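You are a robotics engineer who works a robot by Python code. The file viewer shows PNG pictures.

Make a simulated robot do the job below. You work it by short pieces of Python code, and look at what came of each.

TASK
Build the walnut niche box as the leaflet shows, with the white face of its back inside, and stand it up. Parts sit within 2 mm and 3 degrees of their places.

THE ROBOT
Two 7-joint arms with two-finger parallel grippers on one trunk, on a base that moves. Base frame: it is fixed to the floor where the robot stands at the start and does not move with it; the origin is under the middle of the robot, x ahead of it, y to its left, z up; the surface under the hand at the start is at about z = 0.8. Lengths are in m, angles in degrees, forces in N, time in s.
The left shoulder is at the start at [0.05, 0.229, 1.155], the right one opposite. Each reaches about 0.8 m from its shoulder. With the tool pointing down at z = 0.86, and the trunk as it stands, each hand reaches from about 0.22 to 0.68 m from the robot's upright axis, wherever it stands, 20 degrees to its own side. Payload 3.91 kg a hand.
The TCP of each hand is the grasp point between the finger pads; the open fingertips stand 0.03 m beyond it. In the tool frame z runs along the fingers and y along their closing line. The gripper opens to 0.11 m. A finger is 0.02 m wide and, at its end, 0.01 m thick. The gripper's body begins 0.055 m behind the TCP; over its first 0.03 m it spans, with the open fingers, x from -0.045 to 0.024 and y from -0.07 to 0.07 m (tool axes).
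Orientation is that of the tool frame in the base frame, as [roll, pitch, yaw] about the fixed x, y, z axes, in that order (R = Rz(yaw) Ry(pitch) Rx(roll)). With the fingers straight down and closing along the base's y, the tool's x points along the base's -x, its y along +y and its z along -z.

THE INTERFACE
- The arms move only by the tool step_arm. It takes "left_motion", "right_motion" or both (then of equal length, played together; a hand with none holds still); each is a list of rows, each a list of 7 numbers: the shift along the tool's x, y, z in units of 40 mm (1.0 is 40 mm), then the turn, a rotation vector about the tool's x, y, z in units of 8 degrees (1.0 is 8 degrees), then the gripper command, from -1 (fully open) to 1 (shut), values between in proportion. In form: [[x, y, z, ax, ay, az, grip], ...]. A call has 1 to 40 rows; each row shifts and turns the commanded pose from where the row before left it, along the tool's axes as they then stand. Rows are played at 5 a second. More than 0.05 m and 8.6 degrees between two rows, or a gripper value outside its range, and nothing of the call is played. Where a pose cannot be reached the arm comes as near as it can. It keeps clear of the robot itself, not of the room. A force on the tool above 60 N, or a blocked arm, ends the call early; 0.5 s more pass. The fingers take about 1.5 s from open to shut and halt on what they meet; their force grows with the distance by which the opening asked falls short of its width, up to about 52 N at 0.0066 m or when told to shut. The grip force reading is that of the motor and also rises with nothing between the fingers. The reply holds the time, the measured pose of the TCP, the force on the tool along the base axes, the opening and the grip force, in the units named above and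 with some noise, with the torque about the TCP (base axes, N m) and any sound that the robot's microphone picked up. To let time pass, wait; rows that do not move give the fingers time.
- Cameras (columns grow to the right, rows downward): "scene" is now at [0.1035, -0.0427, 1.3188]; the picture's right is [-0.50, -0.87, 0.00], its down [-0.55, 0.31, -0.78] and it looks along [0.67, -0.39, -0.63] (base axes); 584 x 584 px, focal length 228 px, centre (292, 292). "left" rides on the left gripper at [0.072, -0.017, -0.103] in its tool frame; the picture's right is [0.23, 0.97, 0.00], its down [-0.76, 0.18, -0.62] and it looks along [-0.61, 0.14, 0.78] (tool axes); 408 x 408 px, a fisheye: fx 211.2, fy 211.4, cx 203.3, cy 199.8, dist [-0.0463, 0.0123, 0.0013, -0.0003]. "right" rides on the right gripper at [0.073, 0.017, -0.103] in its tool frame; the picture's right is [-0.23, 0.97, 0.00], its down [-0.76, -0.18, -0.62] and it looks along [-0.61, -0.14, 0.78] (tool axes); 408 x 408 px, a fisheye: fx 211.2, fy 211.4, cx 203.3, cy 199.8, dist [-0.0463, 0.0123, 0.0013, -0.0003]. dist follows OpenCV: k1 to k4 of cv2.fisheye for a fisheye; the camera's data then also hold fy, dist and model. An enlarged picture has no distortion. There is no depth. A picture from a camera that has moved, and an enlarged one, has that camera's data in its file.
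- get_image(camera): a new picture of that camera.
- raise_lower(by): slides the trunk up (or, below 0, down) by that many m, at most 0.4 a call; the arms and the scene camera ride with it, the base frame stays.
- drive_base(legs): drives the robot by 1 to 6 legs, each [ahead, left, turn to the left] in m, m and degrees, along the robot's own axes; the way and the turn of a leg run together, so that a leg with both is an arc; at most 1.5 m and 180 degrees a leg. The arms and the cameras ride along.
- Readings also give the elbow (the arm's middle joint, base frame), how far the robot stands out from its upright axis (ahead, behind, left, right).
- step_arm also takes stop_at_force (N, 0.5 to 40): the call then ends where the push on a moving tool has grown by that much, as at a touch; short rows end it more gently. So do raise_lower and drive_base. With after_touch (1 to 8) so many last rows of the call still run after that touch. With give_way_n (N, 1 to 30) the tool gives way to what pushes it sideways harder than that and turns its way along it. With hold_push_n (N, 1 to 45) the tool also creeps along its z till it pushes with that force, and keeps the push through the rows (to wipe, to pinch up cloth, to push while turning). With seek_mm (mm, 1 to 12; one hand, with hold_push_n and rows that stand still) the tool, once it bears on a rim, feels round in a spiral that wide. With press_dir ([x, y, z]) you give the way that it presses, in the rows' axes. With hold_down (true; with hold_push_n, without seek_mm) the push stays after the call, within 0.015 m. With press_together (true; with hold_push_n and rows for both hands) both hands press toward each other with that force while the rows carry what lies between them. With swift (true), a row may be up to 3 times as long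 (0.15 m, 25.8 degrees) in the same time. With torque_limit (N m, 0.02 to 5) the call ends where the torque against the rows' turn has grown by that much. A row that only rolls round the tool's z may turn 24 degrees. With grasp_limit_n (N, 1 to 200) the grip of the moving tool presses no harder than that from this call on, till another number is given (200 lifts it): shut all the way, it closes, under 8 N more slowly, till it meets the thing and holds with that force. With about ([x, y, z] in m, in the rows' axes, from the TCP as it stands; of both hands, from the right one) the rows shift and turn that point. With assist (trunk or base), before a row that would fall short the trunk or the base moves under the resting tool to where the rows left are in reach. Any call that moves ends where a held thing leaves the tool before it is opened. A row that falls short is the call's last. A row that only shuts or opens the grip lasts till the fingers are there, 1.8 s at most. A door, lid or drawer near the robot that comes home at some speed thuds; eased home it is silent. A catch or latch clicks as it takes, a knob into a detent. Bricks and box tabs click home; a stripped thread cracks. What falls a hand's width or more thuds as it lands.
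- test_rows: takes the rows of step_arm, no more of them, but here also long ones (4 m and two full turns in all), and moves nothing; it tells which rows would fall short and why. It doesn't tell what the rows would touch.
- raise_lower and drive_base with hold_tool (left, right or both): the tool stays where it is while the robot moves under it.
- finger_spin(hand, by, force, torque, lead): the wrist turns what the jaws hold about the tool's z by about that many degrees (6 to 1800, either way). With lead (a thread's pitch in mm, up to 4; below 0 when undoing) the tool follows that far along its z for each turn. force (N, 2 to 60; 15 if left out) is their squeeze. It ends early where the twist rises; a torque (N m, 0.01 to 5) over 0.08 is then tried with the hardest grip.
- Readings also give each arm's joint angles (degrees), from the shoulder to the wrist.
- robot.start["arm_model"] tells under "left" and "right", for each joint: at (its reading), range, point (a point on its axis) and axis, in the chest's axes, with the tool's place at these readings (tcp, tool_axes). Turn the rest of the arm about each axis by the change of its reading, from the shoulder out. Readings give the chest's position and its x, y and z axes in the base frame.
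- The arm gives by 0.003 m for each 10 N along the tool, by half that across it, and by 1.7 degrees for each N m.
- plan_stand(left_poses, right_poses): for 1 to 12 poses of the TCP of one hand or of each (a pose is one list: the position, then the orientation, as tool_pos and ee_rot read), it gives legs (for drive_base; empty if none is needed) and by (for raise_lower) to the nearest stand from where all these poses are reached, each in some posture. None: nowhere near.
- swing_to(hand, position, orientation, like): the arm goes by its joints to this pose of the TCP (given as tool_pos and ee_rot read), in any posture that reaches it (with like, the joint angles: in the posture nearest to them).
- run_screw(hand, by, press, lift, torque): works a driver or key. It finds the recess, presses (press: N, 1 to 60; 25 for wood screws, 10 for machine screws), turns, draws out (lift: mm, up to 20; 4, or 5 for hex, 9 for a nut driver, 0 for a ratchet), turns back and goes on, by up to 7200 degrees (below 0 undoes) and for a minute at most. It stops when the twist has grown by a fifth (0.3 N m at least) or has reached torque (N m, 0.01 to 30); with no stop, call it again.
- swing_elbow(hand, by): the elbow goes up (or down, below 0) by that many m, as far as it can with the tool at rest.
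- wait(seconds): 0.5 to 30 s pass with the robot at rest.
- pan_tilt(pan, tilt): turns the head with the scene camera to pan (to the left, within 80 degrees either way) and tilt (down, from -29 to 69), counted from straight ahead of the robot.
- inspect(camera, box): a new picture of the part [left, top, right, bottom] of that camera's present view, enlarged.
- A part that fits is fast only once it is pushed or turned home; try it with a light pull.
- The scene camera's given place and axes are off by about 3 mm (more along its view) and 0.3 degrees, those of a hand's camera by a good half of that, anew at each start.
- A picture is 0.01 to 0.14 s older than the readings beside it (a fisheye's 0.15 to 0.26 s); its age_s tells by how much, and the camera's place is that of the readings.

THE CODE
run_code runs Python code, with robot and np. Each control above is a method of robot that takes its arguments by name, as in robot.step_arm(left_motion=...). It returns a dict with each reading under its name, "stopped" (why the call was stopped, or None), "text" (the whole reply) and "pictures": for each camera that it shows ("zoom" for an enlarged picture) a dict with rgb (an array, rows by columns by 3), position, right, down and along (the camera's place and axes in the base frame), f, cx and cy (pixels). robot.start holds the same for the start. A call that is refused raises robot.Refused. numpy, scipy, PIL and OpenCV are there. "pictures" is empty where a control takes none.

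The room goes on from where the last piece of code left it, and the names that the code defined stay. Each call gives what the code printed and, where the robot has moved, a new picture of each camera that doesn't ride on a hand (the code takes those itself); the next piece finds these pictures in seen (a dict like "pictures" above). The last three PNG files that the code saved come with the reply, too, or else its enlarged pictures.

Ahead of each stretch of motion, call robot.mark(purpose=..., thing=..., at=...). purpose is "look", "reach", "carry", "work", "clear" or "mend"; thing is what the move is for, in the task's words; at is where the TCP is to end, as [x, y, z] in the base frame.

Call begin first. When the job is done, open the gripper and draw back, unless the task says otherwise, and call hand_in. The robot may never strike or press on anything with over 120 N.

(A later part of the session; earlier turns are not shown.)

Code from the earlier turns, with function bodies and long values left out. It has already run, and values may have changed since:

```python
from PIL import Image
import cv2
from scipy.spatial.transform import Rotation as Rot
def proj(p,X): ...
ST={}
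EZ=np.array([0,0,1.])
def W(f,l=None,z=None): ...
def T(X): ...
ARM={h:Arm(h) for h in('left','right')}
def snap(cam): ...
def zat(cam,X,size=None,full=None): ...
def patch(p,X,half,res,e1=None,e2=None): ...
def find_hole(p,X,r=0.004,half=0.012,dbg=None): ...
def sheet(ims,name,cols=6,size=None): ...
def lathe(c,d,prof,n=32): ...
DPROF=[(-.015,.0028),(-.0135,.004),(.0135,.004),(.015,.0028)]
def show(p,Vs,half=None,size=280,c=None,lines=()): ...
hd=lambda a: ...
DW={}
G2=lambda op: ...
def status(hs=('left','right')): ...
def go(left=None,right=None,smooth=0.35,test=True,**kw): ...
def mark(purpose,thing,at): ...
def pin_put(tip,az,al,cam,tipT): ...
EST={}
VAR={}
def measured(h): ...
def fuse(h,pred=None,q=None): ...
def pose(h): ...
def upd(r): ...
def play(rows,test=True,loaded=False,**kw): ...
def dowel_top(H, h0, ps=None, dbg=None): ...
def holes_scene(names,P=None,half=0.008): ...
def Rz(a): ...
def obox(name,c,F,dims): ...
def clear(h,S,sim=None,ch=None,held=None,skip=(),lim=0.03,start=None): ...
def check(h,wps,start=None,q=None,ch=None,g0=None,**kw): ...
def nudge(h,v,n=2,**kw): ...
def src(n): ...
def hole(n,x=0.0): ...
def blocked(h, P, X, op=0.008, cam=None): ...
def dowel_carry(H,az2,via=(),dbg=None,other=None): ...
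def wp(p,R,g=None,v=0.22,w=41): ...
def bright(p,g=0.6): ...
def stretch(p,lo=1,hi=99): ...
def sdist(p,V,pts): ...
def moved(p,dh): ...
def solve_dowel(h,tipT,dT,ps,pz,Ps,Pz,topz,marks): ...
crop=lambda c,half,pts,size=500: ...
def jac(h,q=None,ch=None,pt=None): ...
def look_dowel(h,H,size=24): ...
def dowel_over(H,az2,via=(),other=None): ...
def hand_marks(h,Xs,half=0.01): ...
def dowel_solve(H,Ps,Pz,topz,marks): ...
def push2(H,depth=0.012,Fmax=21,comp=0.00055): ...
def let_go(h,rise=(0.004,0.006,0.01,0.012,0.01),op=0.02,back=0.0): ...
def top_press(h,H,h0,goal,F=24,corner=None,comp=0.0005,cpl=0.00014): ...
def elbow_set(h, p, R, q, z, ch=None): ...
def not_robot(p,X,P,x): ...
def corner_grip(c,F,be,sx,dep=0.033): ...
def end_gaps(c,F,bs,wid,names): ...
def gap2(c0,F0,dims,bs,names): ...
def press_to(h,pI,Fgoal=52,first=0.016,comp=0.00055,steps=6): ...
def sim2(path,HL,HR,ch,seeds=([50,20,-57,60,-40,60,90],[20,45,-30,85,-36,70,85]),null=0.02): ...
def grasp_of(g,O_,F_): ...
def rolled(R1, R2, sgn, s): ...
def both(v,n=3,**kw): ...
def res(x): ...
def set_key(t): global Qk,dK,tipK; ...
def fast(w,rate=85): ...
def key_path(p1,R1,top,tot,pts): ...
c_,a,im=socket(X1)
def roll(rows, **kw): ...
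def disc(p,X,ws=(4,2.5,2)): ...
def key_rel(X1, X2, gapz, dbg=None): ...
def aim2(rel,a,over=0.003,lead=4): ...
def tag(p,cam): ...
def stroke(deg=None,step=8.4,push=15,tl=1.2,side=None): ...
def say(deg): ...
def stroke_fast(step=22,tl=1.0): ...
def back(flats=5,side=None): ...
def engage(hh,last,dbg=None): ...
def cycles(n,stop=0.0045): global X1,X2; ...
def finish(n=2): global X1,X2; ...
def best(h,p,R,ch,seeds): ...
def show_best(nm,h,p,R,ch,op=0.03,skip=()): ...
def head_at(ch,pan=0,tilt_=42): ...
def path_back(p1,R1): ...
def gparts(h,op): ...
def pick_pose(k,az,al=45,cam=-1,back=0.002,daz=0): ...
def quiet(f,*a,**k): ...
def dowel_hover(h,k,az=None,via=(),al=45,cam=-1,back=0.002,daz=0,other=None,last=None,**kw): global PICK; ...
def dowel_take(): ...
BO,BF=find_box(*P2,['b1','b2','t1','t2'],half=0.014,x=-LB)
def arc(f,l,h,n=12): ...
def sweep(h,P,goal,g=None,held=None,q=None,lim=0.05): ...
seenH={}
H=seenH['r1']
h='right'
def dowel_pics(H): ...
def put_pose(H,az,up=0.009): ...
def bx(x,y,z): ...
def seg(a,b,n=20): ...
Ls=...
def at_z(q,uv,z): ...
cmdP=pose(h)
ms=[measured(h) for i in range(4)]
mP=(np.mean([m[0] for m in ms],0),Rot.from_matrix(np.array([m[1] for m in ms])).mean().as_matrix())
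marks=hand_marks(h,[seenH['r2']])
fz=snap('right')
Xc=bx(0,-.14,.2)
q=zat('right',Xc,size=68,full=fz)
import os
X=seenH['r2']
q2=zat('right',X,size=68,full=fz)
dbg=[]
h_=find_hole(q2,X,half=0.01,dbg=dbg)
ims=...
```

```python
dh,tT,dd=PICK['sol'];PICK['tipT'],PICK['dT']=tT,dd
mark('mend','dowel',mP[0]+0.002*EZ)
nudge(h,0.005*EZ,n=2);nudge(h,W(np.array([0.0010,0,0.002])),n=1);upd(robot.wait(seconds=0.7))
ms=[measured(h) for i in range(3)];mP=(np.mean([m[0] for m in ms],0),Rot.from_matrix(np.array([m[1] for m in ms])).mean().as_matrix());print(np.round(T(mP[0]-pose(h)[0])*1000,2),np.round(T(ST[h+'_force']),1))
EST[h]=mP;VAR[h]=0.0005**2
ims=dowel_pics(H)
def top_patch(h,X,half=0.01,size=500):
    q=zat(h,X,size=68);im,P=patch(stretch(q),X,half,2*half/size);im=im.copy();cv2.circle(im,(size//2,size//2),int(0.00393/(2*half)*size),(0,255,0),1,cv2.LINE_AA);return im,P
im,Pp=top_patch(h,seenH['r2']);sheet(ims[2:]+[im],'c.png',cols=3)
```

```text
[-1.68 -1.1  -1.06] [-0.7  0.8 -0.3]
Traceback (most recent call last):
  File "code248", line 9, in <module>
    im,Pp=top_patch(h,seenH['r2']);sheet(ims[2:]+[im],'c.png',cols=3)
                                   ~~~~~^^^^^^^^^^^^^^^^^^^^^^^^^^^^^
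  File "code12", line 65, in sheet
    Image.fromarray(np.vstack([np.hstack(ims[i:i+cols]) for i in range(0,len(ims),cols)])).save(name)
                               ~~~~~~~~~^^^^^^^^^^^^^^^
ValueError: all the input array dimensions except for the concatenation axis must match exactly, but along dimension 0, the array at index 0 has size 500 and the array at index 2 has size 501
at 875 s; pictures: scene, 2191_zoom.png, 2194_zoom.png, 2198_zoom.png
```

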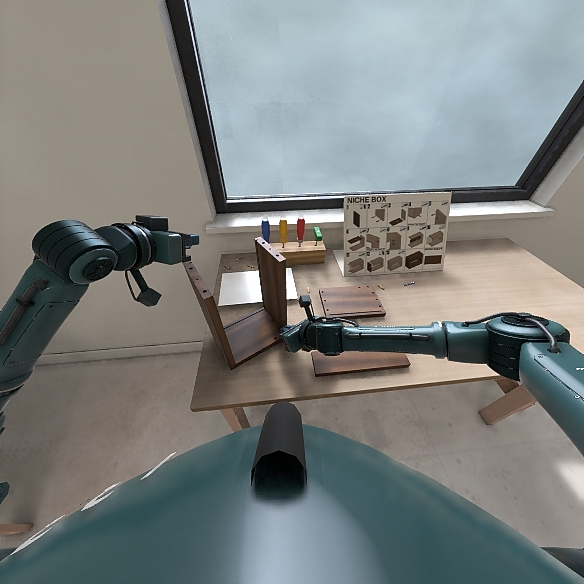

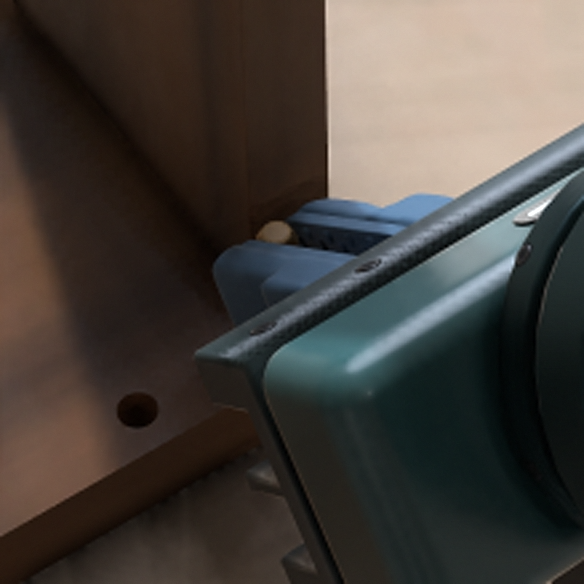

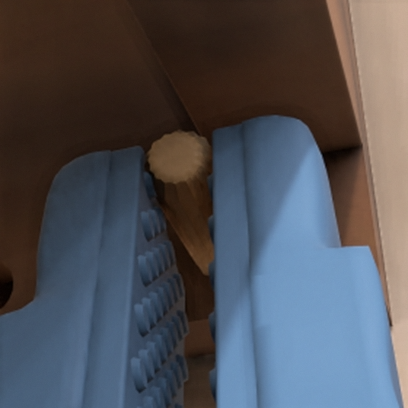

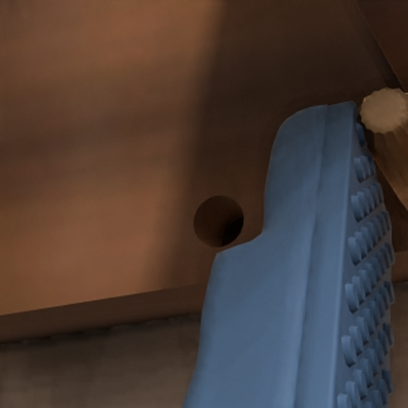

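```python
sheet(ims[2:]+[im],'c.png',cols=3,size=500);print(np.round(T(Pp[0,0]-seenH['r2'])*1000,2),np.round(T(Pp[0,-1]-seenH['r2'])*1000,2),np.round(T(Pp[-1,0]-seenH['r2'])*1000,2))
print(holes_scene(['r2'],seenH,0.008)['r2']-seenH['r2'])
```

```text
[10. 10.  0.] [ 10. -10.   0.] [-10.  10.   0.]
[ 0.     -0.0001  0.    ]
at 875 s; pictures: c.png
```

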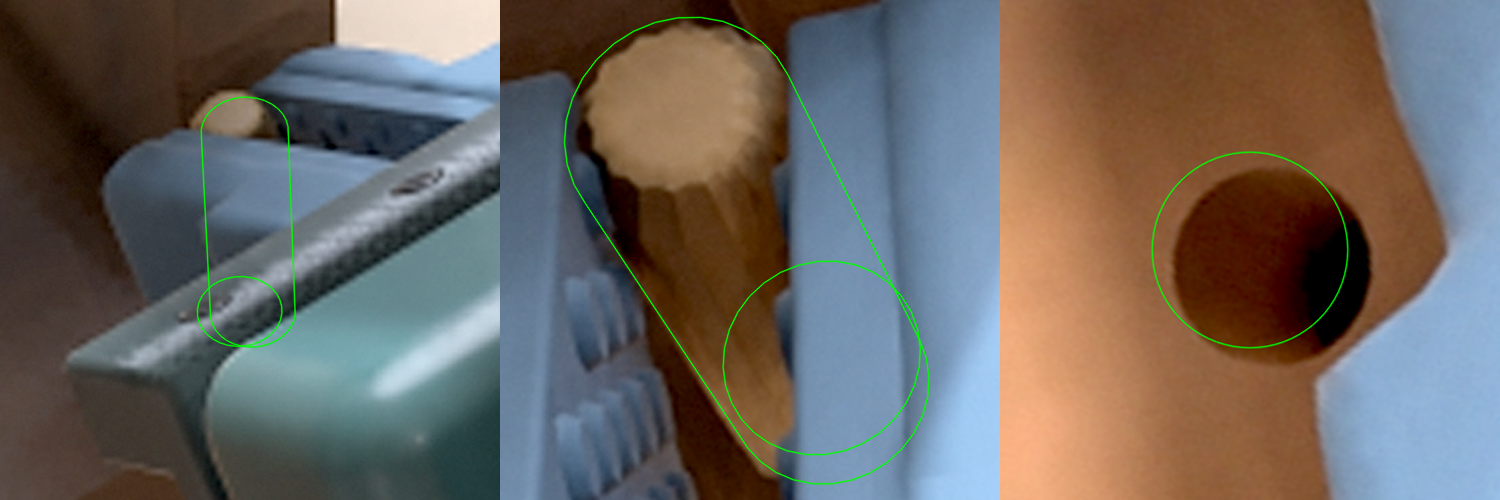

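```python
X=seenH['r2']
ims=dowel_solve(H,[(192,127),(205,99),(235,89),(262,98),(277,125)],[(140,275),(200,378),(258,467),(185,23),(240,30),(277,62)],(171,112),[(X,X+W(np.array([-0.00064,-0.00088,0])))])
sheet(ims,'c.png',cols=2)
```

```text
hand [0.67 0.81 0.43] top in hand [-0.06 -0.03  0.2 ] axis [-0.038 -0.015 -0.999] rms 0.5
tip-H [-0.93 -0.57  0.2 ]
at 875 s; pictures: c.png
```

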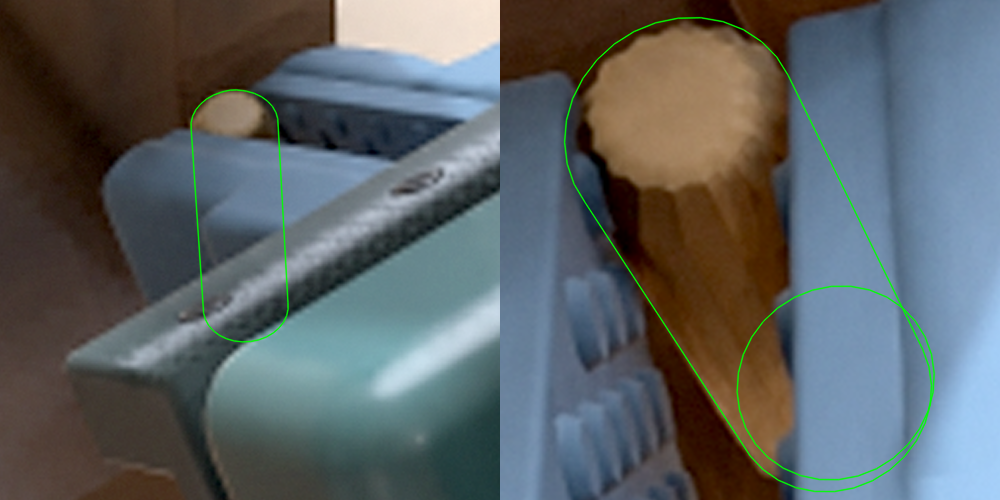

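```python
ok=push2(H);print(ok);status([h])
cmdP=pose(h);EST[h]=measured(h);ims=dowel_pics(H);EST[h]=cmdP;sheet(ims[2:],'a.png',cols=2)
```

```text
F [1.8 0.3 3.2] at [-0.3  0.2 -4.3] cmd [ 0.  0. -6.]
F [ 1.  -1.5  7.6] at [-0.1 -0.4 -5.9] cmd [  0.    0.  -10.5]
F [-2.8 -2.9 12.8] at [ 0.3  0.  -8.9] cmd [  0.   0. -15.]
F [-1.  -2.2 15.2] at [ 0.6 -1.3 -9.1] cmd [  0.    0.  -19.5]
F [-3.4 -5.3 19.6] at [  0.4  -0.4 -11.9] cmd [  0.   0. -24.]
F [-7.  -6.2 25.2] at [ -1.1  -1.  -12.6] cmd [  0.    0.  -28.5]
True
right T [660.5  77.5 828.5] z [ 0.649  0.427 -0.629] x [0.546 0.314 0.777] F [-7.3 -5.8 25.1] M [ 0.23 -0.39 -0.06] w 0.0059 gf 52.2 q [56, 26, -98, 90, 5, -33, -109] el [ 0.41 -0.25  1.07]
at 880 s; pictures: scene, a.png
```

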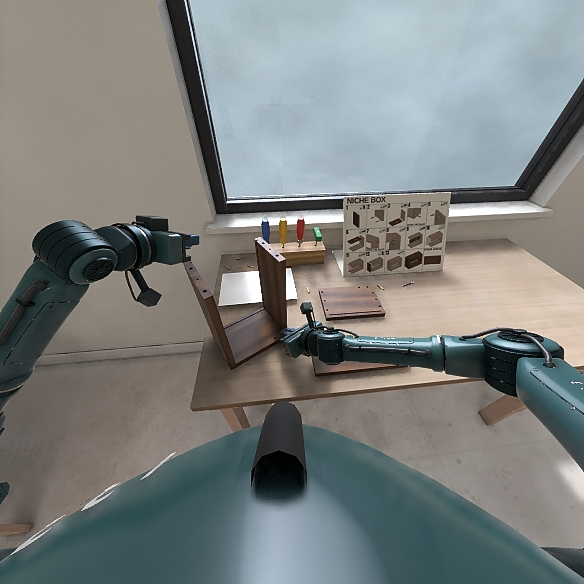

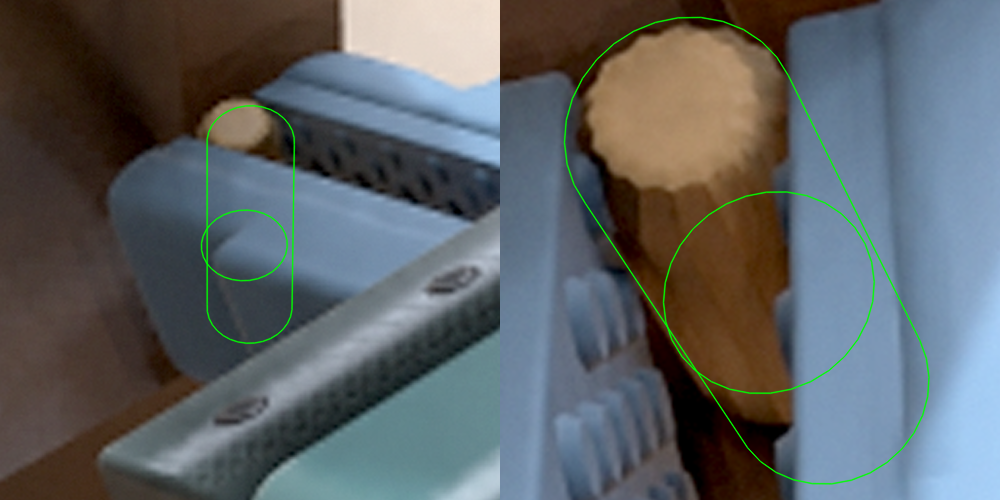

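```python
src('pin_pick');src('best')
print(ARM['right'].lo if hasattr(ARM['right'],'lo') else vars(ARM['right']).keys())
H2=seenH['r2'];p1,R1=pose(h);p1=p1+0.015*EZ
q0=np.array(ST['right_joint angles'],float)
pk,Rk_,tipT9,dT9=pick_pose(9,DW[9][2],45,+1);print(np.round(T(pk),4),tipT9,dT9)
w=[wp(p1-0.03*hd(32)+0.025*EZ,R1,G2(0.016),v=0.1),wp(pk+0.04*EZ,Rk_,G2(0.028)),wp(pk,Rk_,v=0.1)]
s=check(h,w,start=(p1,R1),g0=G2(0.016))
for az in(30,45,60):
  for sg in(1,-1):
    p2,R2=pin_put(H2+0.009*EZ,az,45,+1,tipT9);fr=-hd(az)
    w2=fast([wp(pk+0.03*EZ,Rk_,v=0.15),wp(pk*0.6+0.4*(p2+0.06*fr)+0.07*EZ,rolled(Rk_,R2,sg,0.35)),wp(pk*0.25+0.75*(p2+0.06*fr)+0.06*EZ,rolled(Rk_,R2,sg,0.7)),wp(p2+0.04*fr+0.02*EZ,R2)],80)+[wp(p2,R2,v=0.06),wp(p2-0.021*EZ,R2)]
    print(az,sg,round(blocked(h,(p2,R2),H2+0.009*EZ)*1000));s2=check(h,w2,start=(pk,Rk_),q=s['q'][-1],g0=1.0,lim=0.02)
```

```text
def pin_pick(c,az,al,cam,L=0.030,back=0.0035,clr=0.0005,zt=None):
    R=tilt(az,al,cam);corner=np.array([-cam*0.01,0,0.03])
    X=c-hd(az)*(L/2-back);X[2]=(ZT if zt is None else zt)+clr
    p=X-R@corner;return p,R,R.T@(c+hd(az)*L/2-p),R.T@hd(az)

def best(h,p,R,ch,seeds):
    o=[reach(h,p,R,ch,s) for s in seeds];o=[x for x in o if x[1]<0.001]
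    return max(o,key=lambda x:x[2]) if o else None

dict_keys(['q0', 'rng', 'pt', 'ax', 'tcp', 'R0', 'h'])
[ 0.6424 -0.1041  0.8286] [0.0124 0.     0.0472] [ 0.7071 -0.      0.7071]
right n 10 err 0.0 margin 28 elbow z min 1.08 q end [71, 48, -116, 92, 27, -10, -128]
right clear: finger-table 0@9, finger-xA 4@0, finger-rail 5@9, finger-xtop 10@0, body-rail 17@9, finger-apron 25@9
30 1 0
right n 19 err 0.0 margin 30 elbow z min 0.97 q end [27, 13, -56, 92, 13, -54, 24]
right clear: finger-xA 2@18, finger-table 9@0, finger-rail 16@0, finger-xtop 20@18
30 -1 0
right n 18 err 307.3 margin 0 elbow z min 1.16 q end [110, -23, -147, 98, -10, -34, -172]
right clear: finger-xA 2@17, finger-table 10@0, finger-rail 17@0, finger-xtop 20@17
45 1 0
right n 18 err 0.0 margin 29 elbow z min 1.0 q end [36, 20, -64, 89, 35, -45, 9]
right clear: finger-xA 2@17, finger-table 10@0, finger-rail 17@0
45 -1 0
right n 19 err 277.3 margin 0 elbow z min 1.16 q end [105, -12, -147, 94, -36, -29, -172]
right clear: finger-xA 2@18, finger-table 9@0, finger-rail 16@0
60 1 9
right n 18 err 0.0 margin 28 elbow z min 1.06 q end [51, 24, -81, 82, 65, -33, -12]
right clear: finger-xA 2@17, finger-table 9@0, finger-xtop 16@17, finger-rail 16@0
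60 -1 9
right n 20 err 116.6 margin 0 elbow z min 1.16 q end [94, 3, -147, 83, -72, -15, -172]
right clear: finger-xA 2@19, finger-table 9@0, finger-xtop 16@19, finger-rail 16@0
at 880 s; pictures: none, as the robot has not moved
```

```python
p1,R1=pose(h);mark('clear','dowel',p1+0.04*EZ)
up=list(R1.T@(EZ*0.0065)/0.04)+[0,0,0,1.0]
play({h:[up,up,[0,0,0,0,0,0,G2(0.015)]]},test=False,loaded=True);fuse(h);print(np.round(T(ST[h+'_force']),1))
p1,R1=pose(h)
dbg=dowel_hover(h,9,az=DW[9][2],via=[wp(p1-0.008*hd(32)+0.012*EZ,R1,v=0.05),wp(p1-0.035*hd(32)+0.03*EZ,R1,v=0.15)],al=40,cam=+1,last=0.04*EZ)
d2=[];print('r1 dowel height',dowel_top(seenH['r1'],0.018,dbg=d2));sheet(dbg+d2,'a.png',cols=2)
```

```text
[-0.8  1.6  3.7]
right n 10 err 0.0 margin 22 elbow z min 1.08 q end [80, 46, -124, 94, 41, -13, -136]
right clear: finger-xA 11@0, finger-table 12@8, finger-xtop 14@0, finger-rail 18@8
hand offset [-0.22  0.41  0.07]
r1 dowel height 0.01819999999999995
at 884 s; pictures: scene, a.png
```

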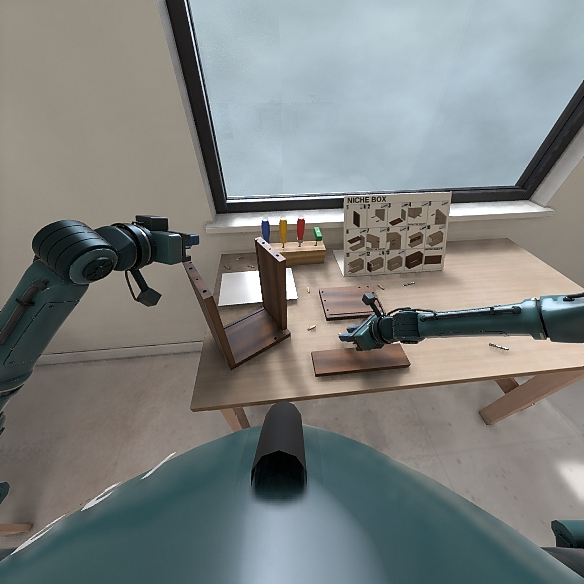

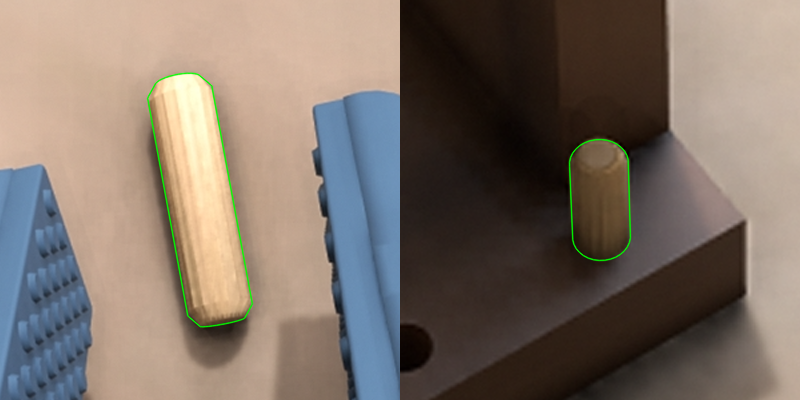

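```python
dowel_take()
obox('d_r1',seenH['r1']+0.009*EZ,BF,[0.018,0.008,0.008])
p1,R1=pose(h);H=seenH['r2']
for az in(35,42,48,55):
    p2,R2=put_pose(H,az);print(az,round(blocked(h,(p2,R2),H+0.009*EZ)*1000),round(blocked(h,(p2,R2),H+0.03*EZ)*1000));clear(h,[(p2-0.021*EZ,R2,G2(0.015))],lim=0.02)
```

```text
taken: F [-0.7 -0.1  0.6] w 0.0061 gf 52.3
35 0 6
right clear: finger-xA 1@0, finger-d_r1 10@0, finger-xtop 15@0, finger-table 19@0
42 2 10
right clear: finger-xA 1@0, finger-d_r1 9@0, finger-xtop 16@0, finger-table 19@0
48 6 13
right clear: finger-xA 1@0, finger-d_r1 8@0, finger-xtop 16@0, finger-table 19@0
55 12 18
right clear: finger-xA 1@0, finger-d_r1 6@0, finger-xtop 15@0, finger-table 19@0
at 885 s; pictures: scene
```

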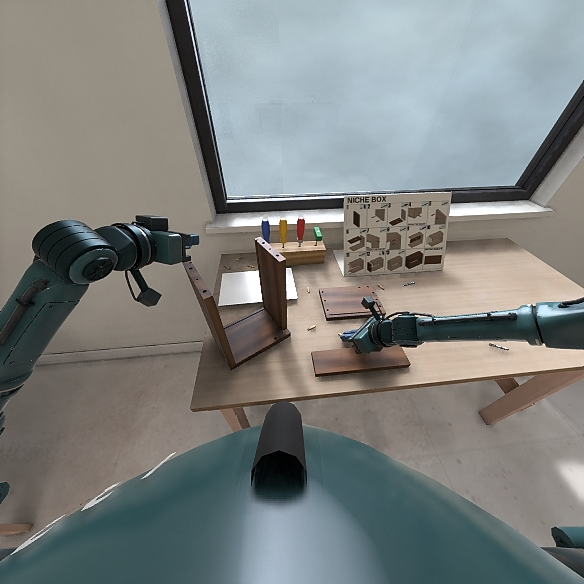

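```python
az=50;p2,R2=put_pose(H,az);fr=-hd(az)
w=fast([wp(p1+0.03*EZ,R1,v=0.15),wp(p1*0.6+0.4*(p2+0.05*fr)+0.065*EZ,rolled(R1,R2,1,0.35)),wp(p1*0.25+0.75*(p2+0.05*fr)+0.055*EZ,rolled(R1,R2,1,0.7)),wp(p2+0.03*fr+0.02*EZ,R2)],80)+[wp(p2,R2,v=0.06)]
V=lathe(PICK['tipT']-0.015*PICK['dT'],PICK['dT'],DPROF);s=check(h,w,held=[V],lim=0.025)
assert s['err']<0.001
mark('carry','dowel',p2-0.021*EZ);r=go(right=w,swift=True);print(r['stopped']);upd(robot.wait(seconds=1.2))
def settle(h,n=3):
    ms=[measured(h) for i in range(n)];EST[h]=(np.mean([m[0] for m in ms],0),Rot.from_matrix(np.array([m[1] for m in ms])).mean().as_matrix());VAR[h]=0.0005**2
settle(h);status([h])
ims=dowel_pics(H);sheet(ims,'a.png',cols=2)
q=zat('right',H,size=130);Image.fromarray(show(stretch(q),[lathe(H,EZ,[(0,.004)]),lathe(seenH['r1'],EZ,[(0,.004),(.0165,.004),(.018,.0028)])],half=204,size=816,c=(204,204))).save('b.png')
```

```text
right n 17 err 0.0 margin 21 elbow z min 1.01 q end [39, 24, -66, 91, 42, -38, 3]
right clear: held-table 9@0, held-xA 9@16, finger-table 9@0, finger-d_r1 13@16, finger-rail 19@0, finger-xtop 20@16, held-d_r1 21@14, finger-xA 22@16
None
right T [652.2 100.1 866.5] z [ 0.495  0.587 -0.64 ] x [-0.407 -0.495 -0.768] F [ 0.7  0.1 -0.6] M [ 0.02 -0.01 -0.03] w 0.0061 gf 52.1 q [39, 25, -67, 91, 42, -38, 3] el [ 0.36 -0.24  1.01]
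at 890 s; pictures: scene, a.png, b.png
```

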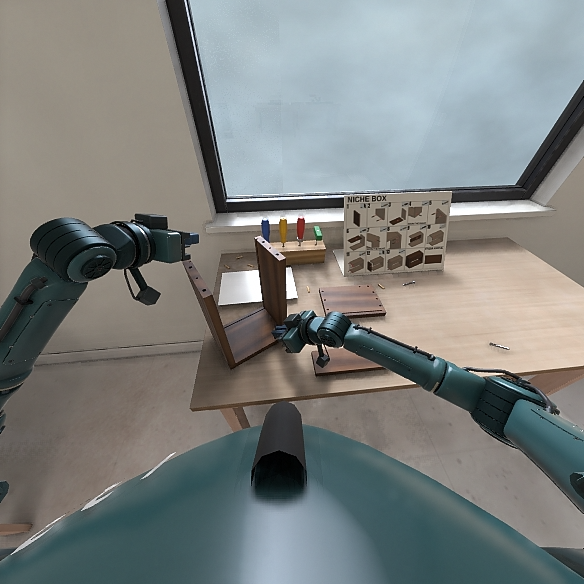

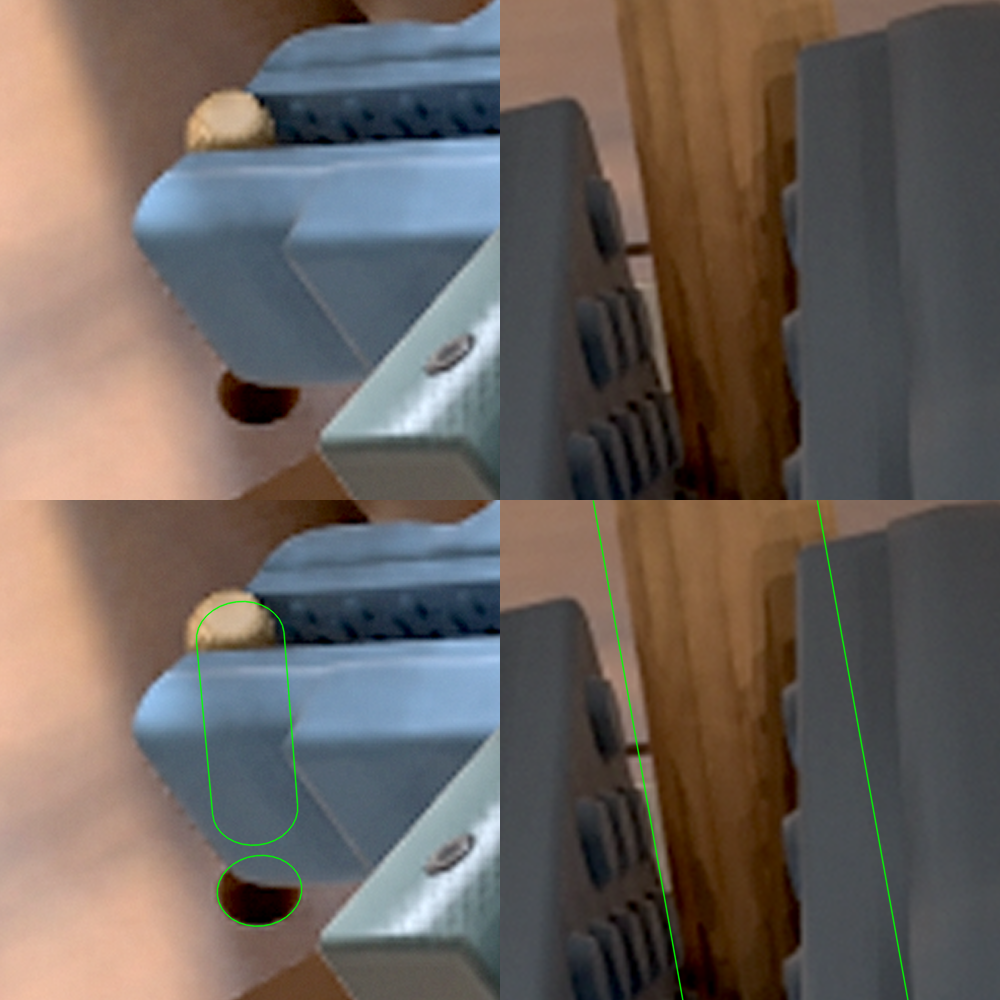

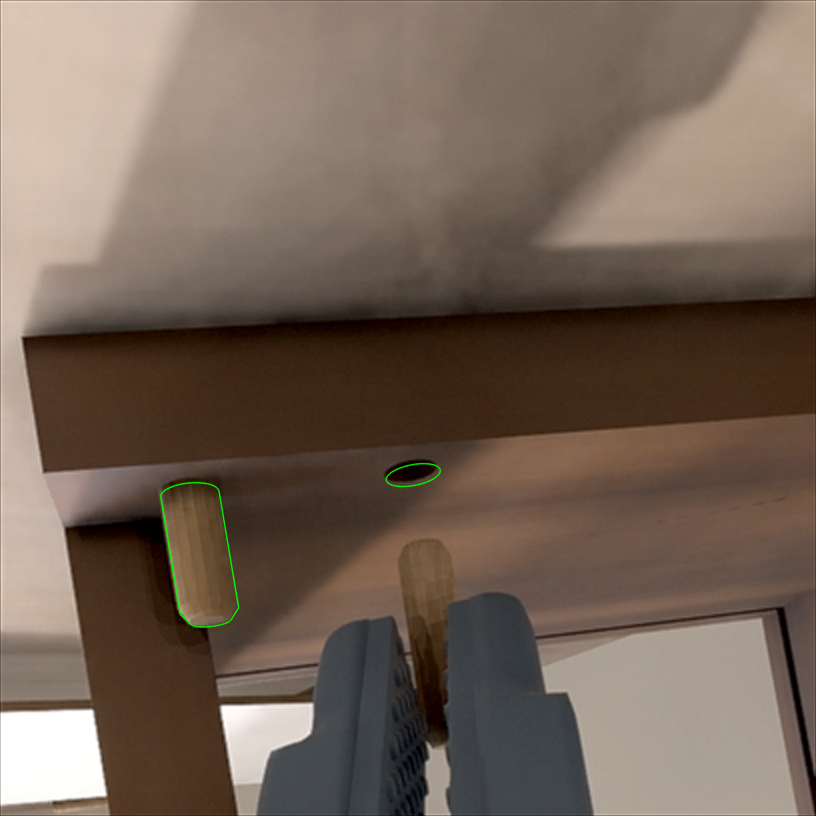

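```python
p1,R1=pose(h);tip=p1+R1@PICK['tipT'];pz=zat(h,tip+0.008*EZ,size=68);cz=proj(pz,tip+0.01*EZ)[0];PICK.update(pz=pz,cz=cz,hz=170)
V=lathe(tip+0.015*EZ,-EZ,DPROF)
sheet([show(stretch(pz),[],half=170,size=1000,c=cz),show(stretch(pz),[V,lathe(H,EZ,[(0,.00393)])],half=170,size=1000,c=cz)],'a.png',cols=2)
```

```text
at 890 s; pictures: a.png
```

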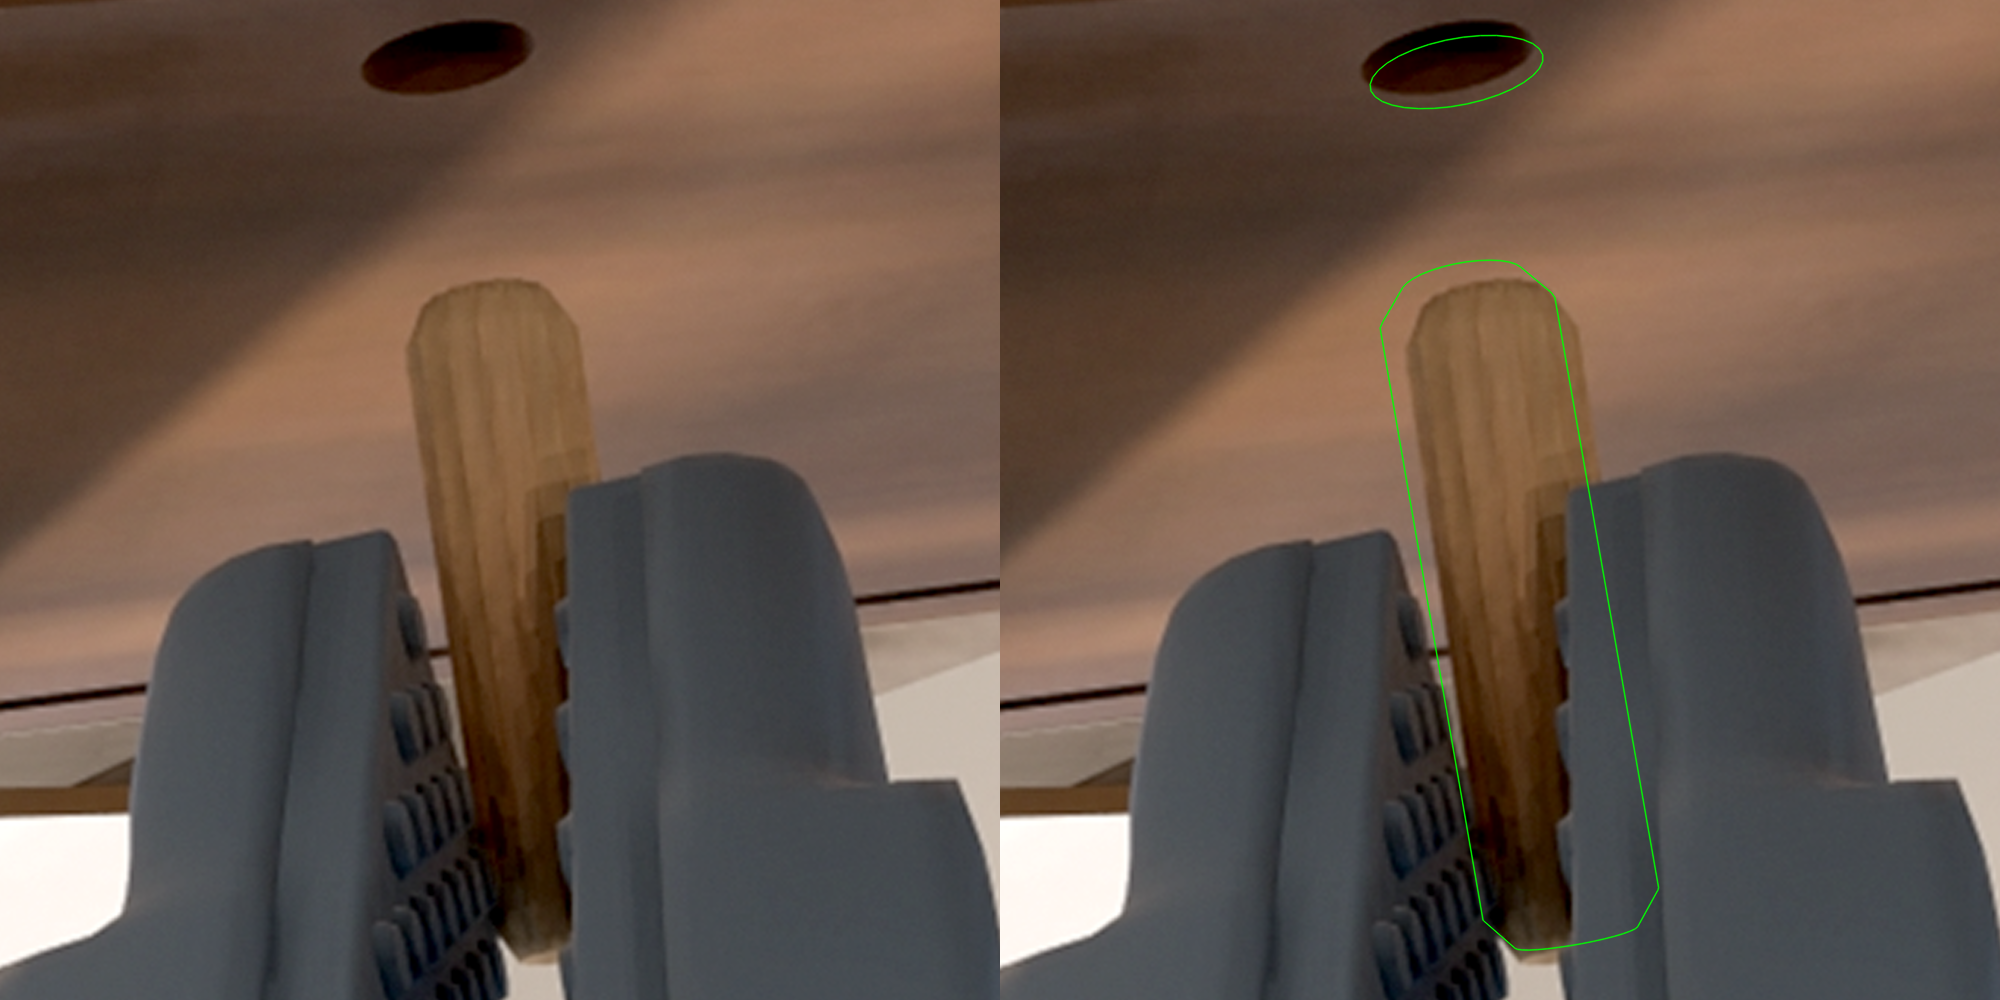

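```python
Xs=at_z(pz,crop(cz,170,[(447,58)],1000)[0],H[2]);print(np.round(T(Xs-H)*1000,2))
Pz=np.array([(407,350),(423,308),(460,285),(500,279),(540,286),(577,328),(597,470),(425,500),(445,650),(465,780),(520,962),(550,960)])/2
ims=dowel_solve(H,[(186,135),(200,100),(232,88),(260,98),(275,128)],Pz,None,[(H,Xs)])
ims[1]=show(stretch(moved(pz,PICK['sol'][0])),[lathe(pose(h)[0]+PICK['sol'][0]+pose(h)[1]@(PICK['sol'][1]-0.015*PICK['sol'][2]),pose(h)[1]@PICK['sol'][2],DPROF),lathe(H,EZ,[(0,.004)])],half=170,size=500,c=cz)
sheet(ims,'a.png',cols=2)
```

```text
[-1.14 -1.51  0.  ]
hand [0.12 0.46 0.57] top in hand [-0.77 -0.29  0.14] axis [ 0.003  0.047 -0.999] rms 0.41
tip-H [ 2.43  1.98 10.12]
at 890 s; pictures: a.png
```

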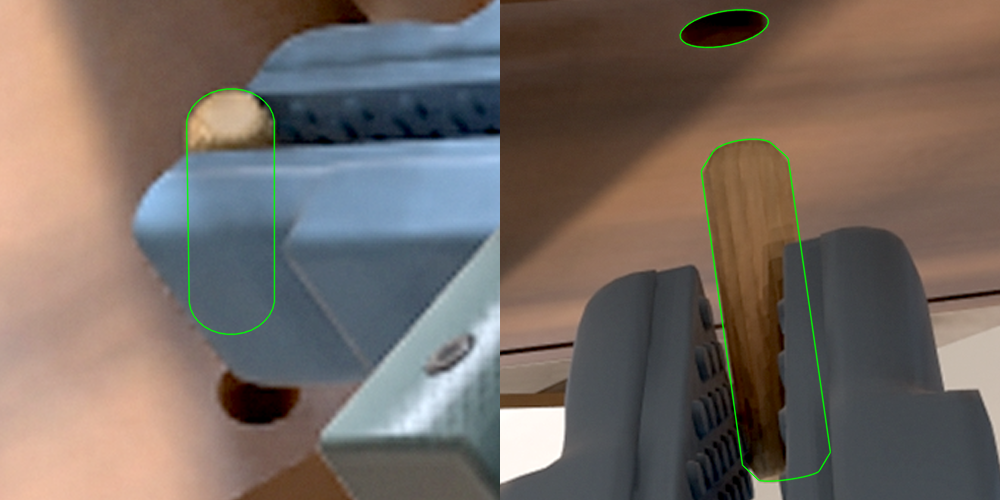

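```python
print(DPROF);D0=list(DPROF)
for rr in(0.975,0.96):
    DPROF=[(a,b*rr) for a,b in D0];ims=dowel_solve(H,[(186,135),(200,100),(232,88),(260,98),(275,128)],Pz,None,[(H,Xs)])
DPROF=[(a,b*0.975) for a,b in D0];ims=dowel_solve(H,[(186,135),(200,100),(232,88),(260,98),(275,128)],Pz,None,[(H,Xs)]);print(PICK['sol'][2],PICK['dT'])
```

```text
[(-0.015, 0.0028), (-0.0135, 0.004), (0.0135, 0.004), (0.015, 0.0028)]
hand [0.2  0.53 0.53] top in hand [-0.79 -0.41  0.13] axis [-0.007  0.043 -0.999] rms 0.45
tip-H [ 2.3   1.88 10.11]
hand [0.23 0.57 0.51] top in hand [-0.81 -0.48  0.12] axis [-0.014  0.04  -0.999] rms 0.53
tip-H [ 2.19  1.79 10.1 ]
hand [0.2  0.53 0.53] top in hand [-0.79 -0.41  0.13] axis [-0.007  0.043 -0.999] rms 0.45
tip-H [ 2.3   1.88 10.11]
[0.7488 0.0385 0.6617] [ 0.766  -0.      0.6428]
at 890 s; pictures: none, as the robot has not moved
```

```python
DPROF=D0
dh,tT,dd=PICK['sol'];d2=dd.copy();d2[[0,2]]=(dd[[0,2]]+PICK['dT'][[0,2]])/2;d2/=np.linalg.norm(d2);PICK['sol']=(dh,tT+0.03*(d2-dd),d2)
ok=push2(H);print(ok);status([h])
cmdP=pose(h);EST[h]=measured(h);ims=dowel_pics(H);pz=zat(h,H+0.008*EZ,size=68);EST[h]=cmdP;sheet([ims[2],show(stretch(pz),[lathe(H,EZ,[(0,.004),(.0165,.004),(.018,.0028)])],half=170,size=500)],'a.png',cols=2)
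```

```text
F [-1.2 -1.3  4.6] at [-0.9 -1.4 -3.8] cmd [ 0.  0. -6.]
F [-0.6 -1.9  8.2] at [-1.1 -1.  -6.5] cmd [  0.5   0.8 -10.5]
F [-3.  -3.9 10.9] at [-1.2 -0.8 -9.1] cmd [  0.5   0.8 -15. ]
F [-4.  -6.2 15.6] at [ -1.3  -1.  -12.1] cmd [  0.5   0.8 -19.5]
F [-8.8 -8.6 22.1] at [ -1.4  -1.5 -13.4] cmd [  1.3   1.5 -24. ]
True
right T [651.  101.8 833.4] z [ 0.505  0.566 -0.652] x [-0.396 -0.52  -0.757] F [-8.4 -8.5 21.8] M [ 0.16 -0.07  0.01] w 0.006 gf 52.6 q [37, 24, -67, 89, 38, -35, 3] el [ 0.35 -0.23  1.  ]
at 894 s; pictures: scene, a.png
```

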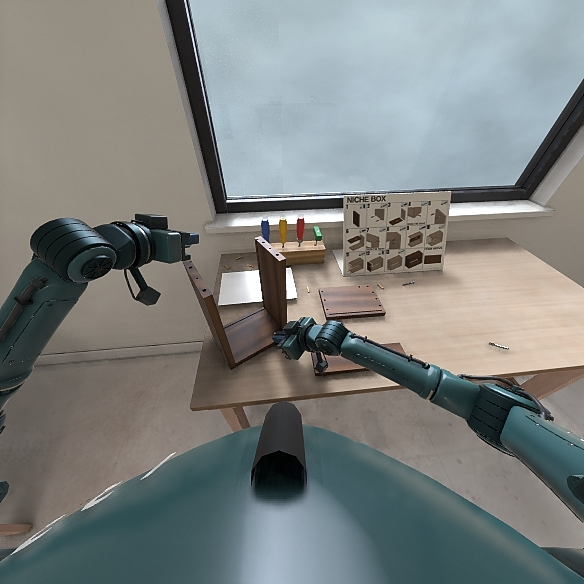

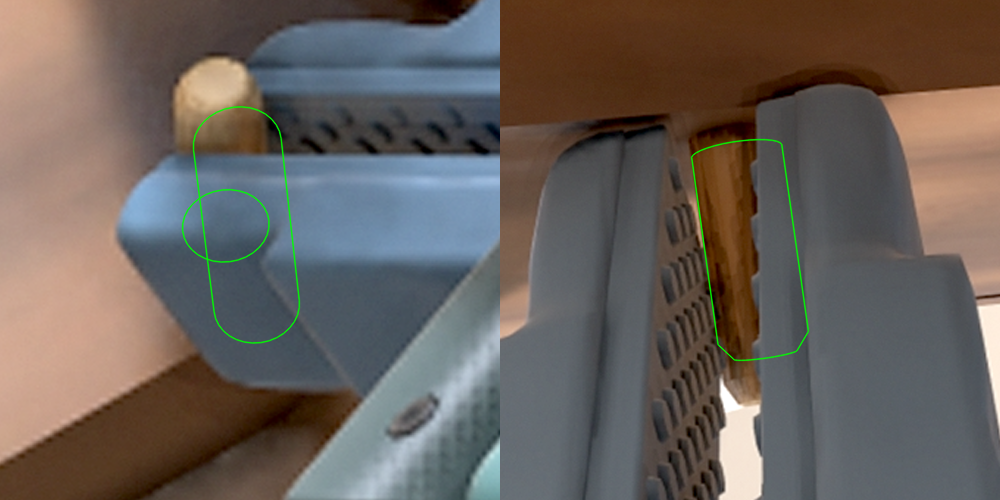

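```python
p1,R1=pose(h);mark('clear','dowel',p1+0.035*EZ)
up=list(R1.T@(EZ*0.0055-hd(50)*0.001)/0.04)+[0,0,0,1.0];g=G2(0.015)
rows=[up,up,[0,0,0,0,0,0,g]]+[list(R1.T@(EZ*d)/0.04)+[0,0,0,g] for d in(0.006,0.01,0.01)]
play({h:rows},test=False,loaded=True);fuse(h);print(np.round(T(ST[h+'_force']),1))
pz=zat(h,H+0.008*EZ,size=110);d2=[];print(dowel_top(H,0.02,dbg=d2),dowel_top(seenH['r1'],0.018))
home=lambda X,hh=0.018:lathe(X,EZ,[(0,.004),(hh-.0015,.004),(hh,.0028)])
sheet([d2[0],show(stretch(pz),[home(H),home(seenH['r1'])],half=170,size=700)],'a.png',cols=2,size=700)
```

```text
[ 0.3 -0.2 -0.6]
0.017899999999999965 0.025899999999999902
at 896 s; pictures: scene, a.png
```

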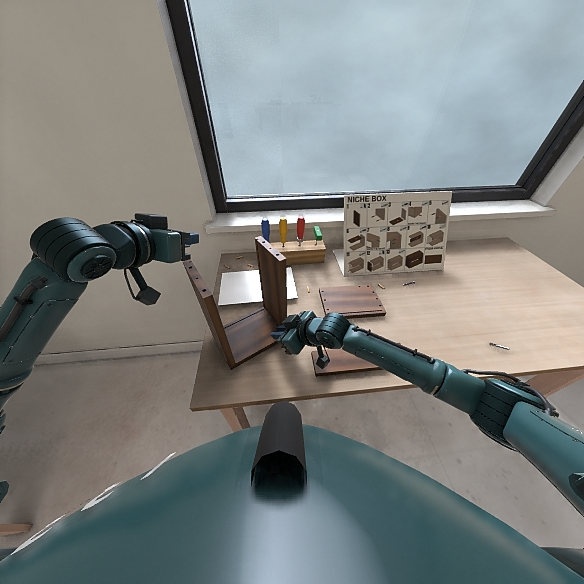

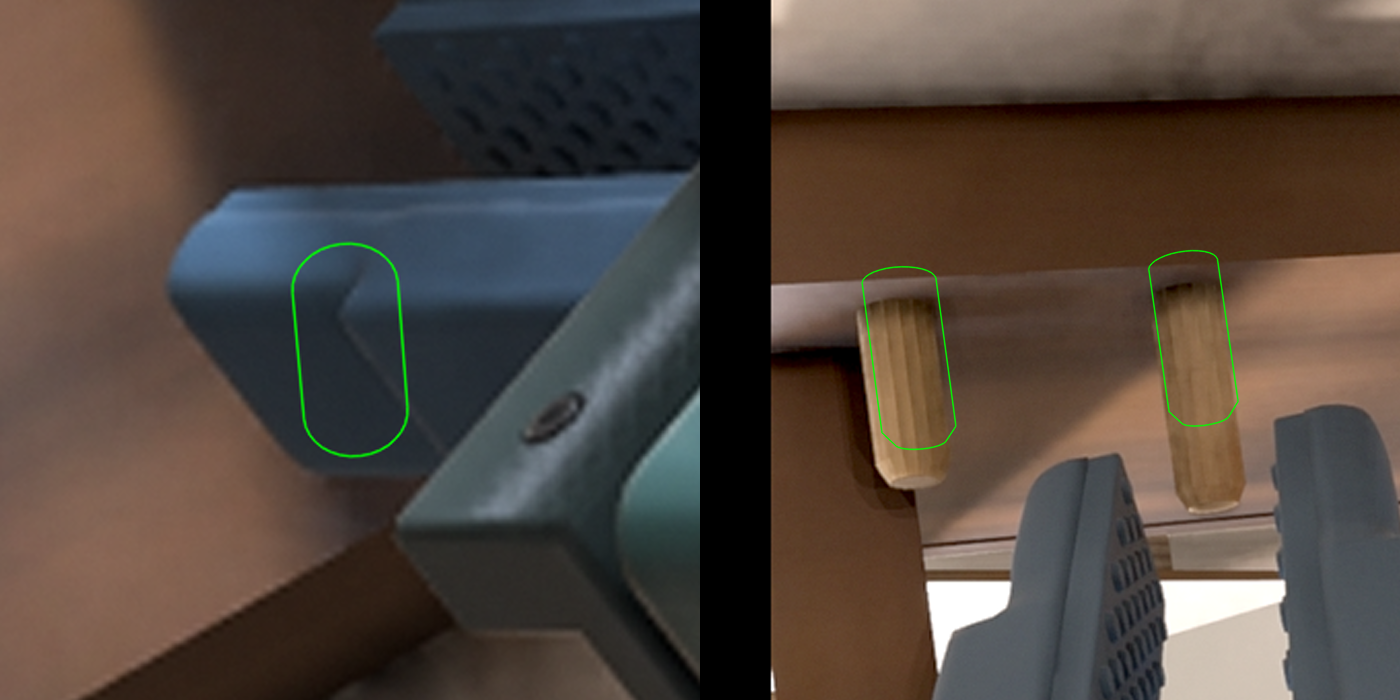

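```python
upd(robot.wait(seconds=0.5));settle(h)
pz=zat(h,H+0.008*EZ,size=110);Image.fromarray(show(stretch(pz),[home(H,0.0225),home(seenH['r1'])],half=170,size=900)).save('a.png')
p1,R1=pose(h);print(np.round(T(p1+R1@[0.01,0,0.03]-H)*1000,1),R1[2,0])
```

```text
[-8.  -9.  23.5] -0.7569316552383719
at 896 s; pictures: scene, a.png
```

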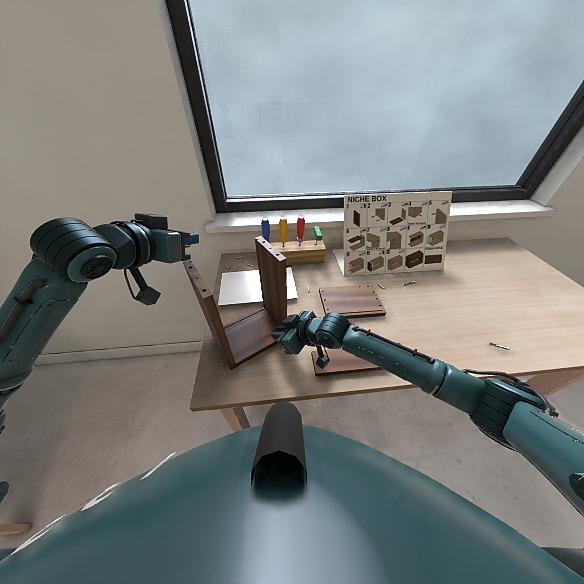

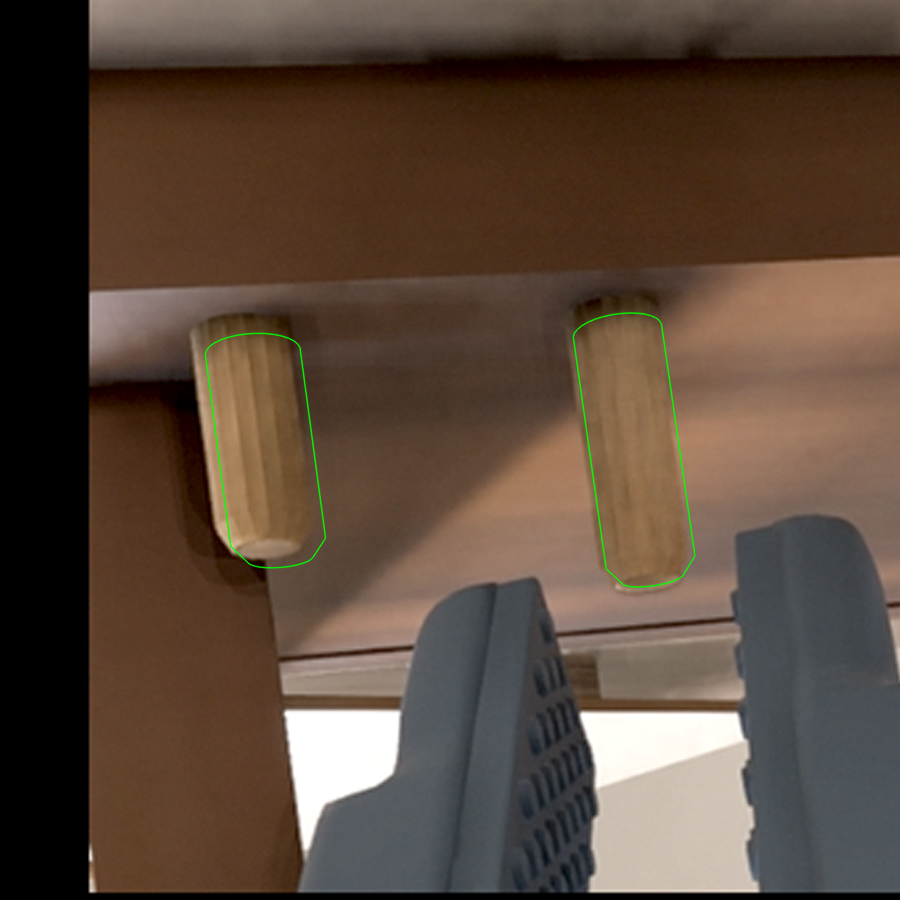

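```python
p2,R1=top_press(h,H,0.0236,0.018,F=26)
pz=zat(h,H+0.008*EZ,size=110);Image.fromarray(show(stretch(pz),[home(H),home(seenH['r1'])],half=170,size=900)).save('a.png')
```

```text
pressed F [ 1.6  2.7 16.9] at [ 0.8  0.8 -4.7]
at 899 s; pictures: scene, a.png
```

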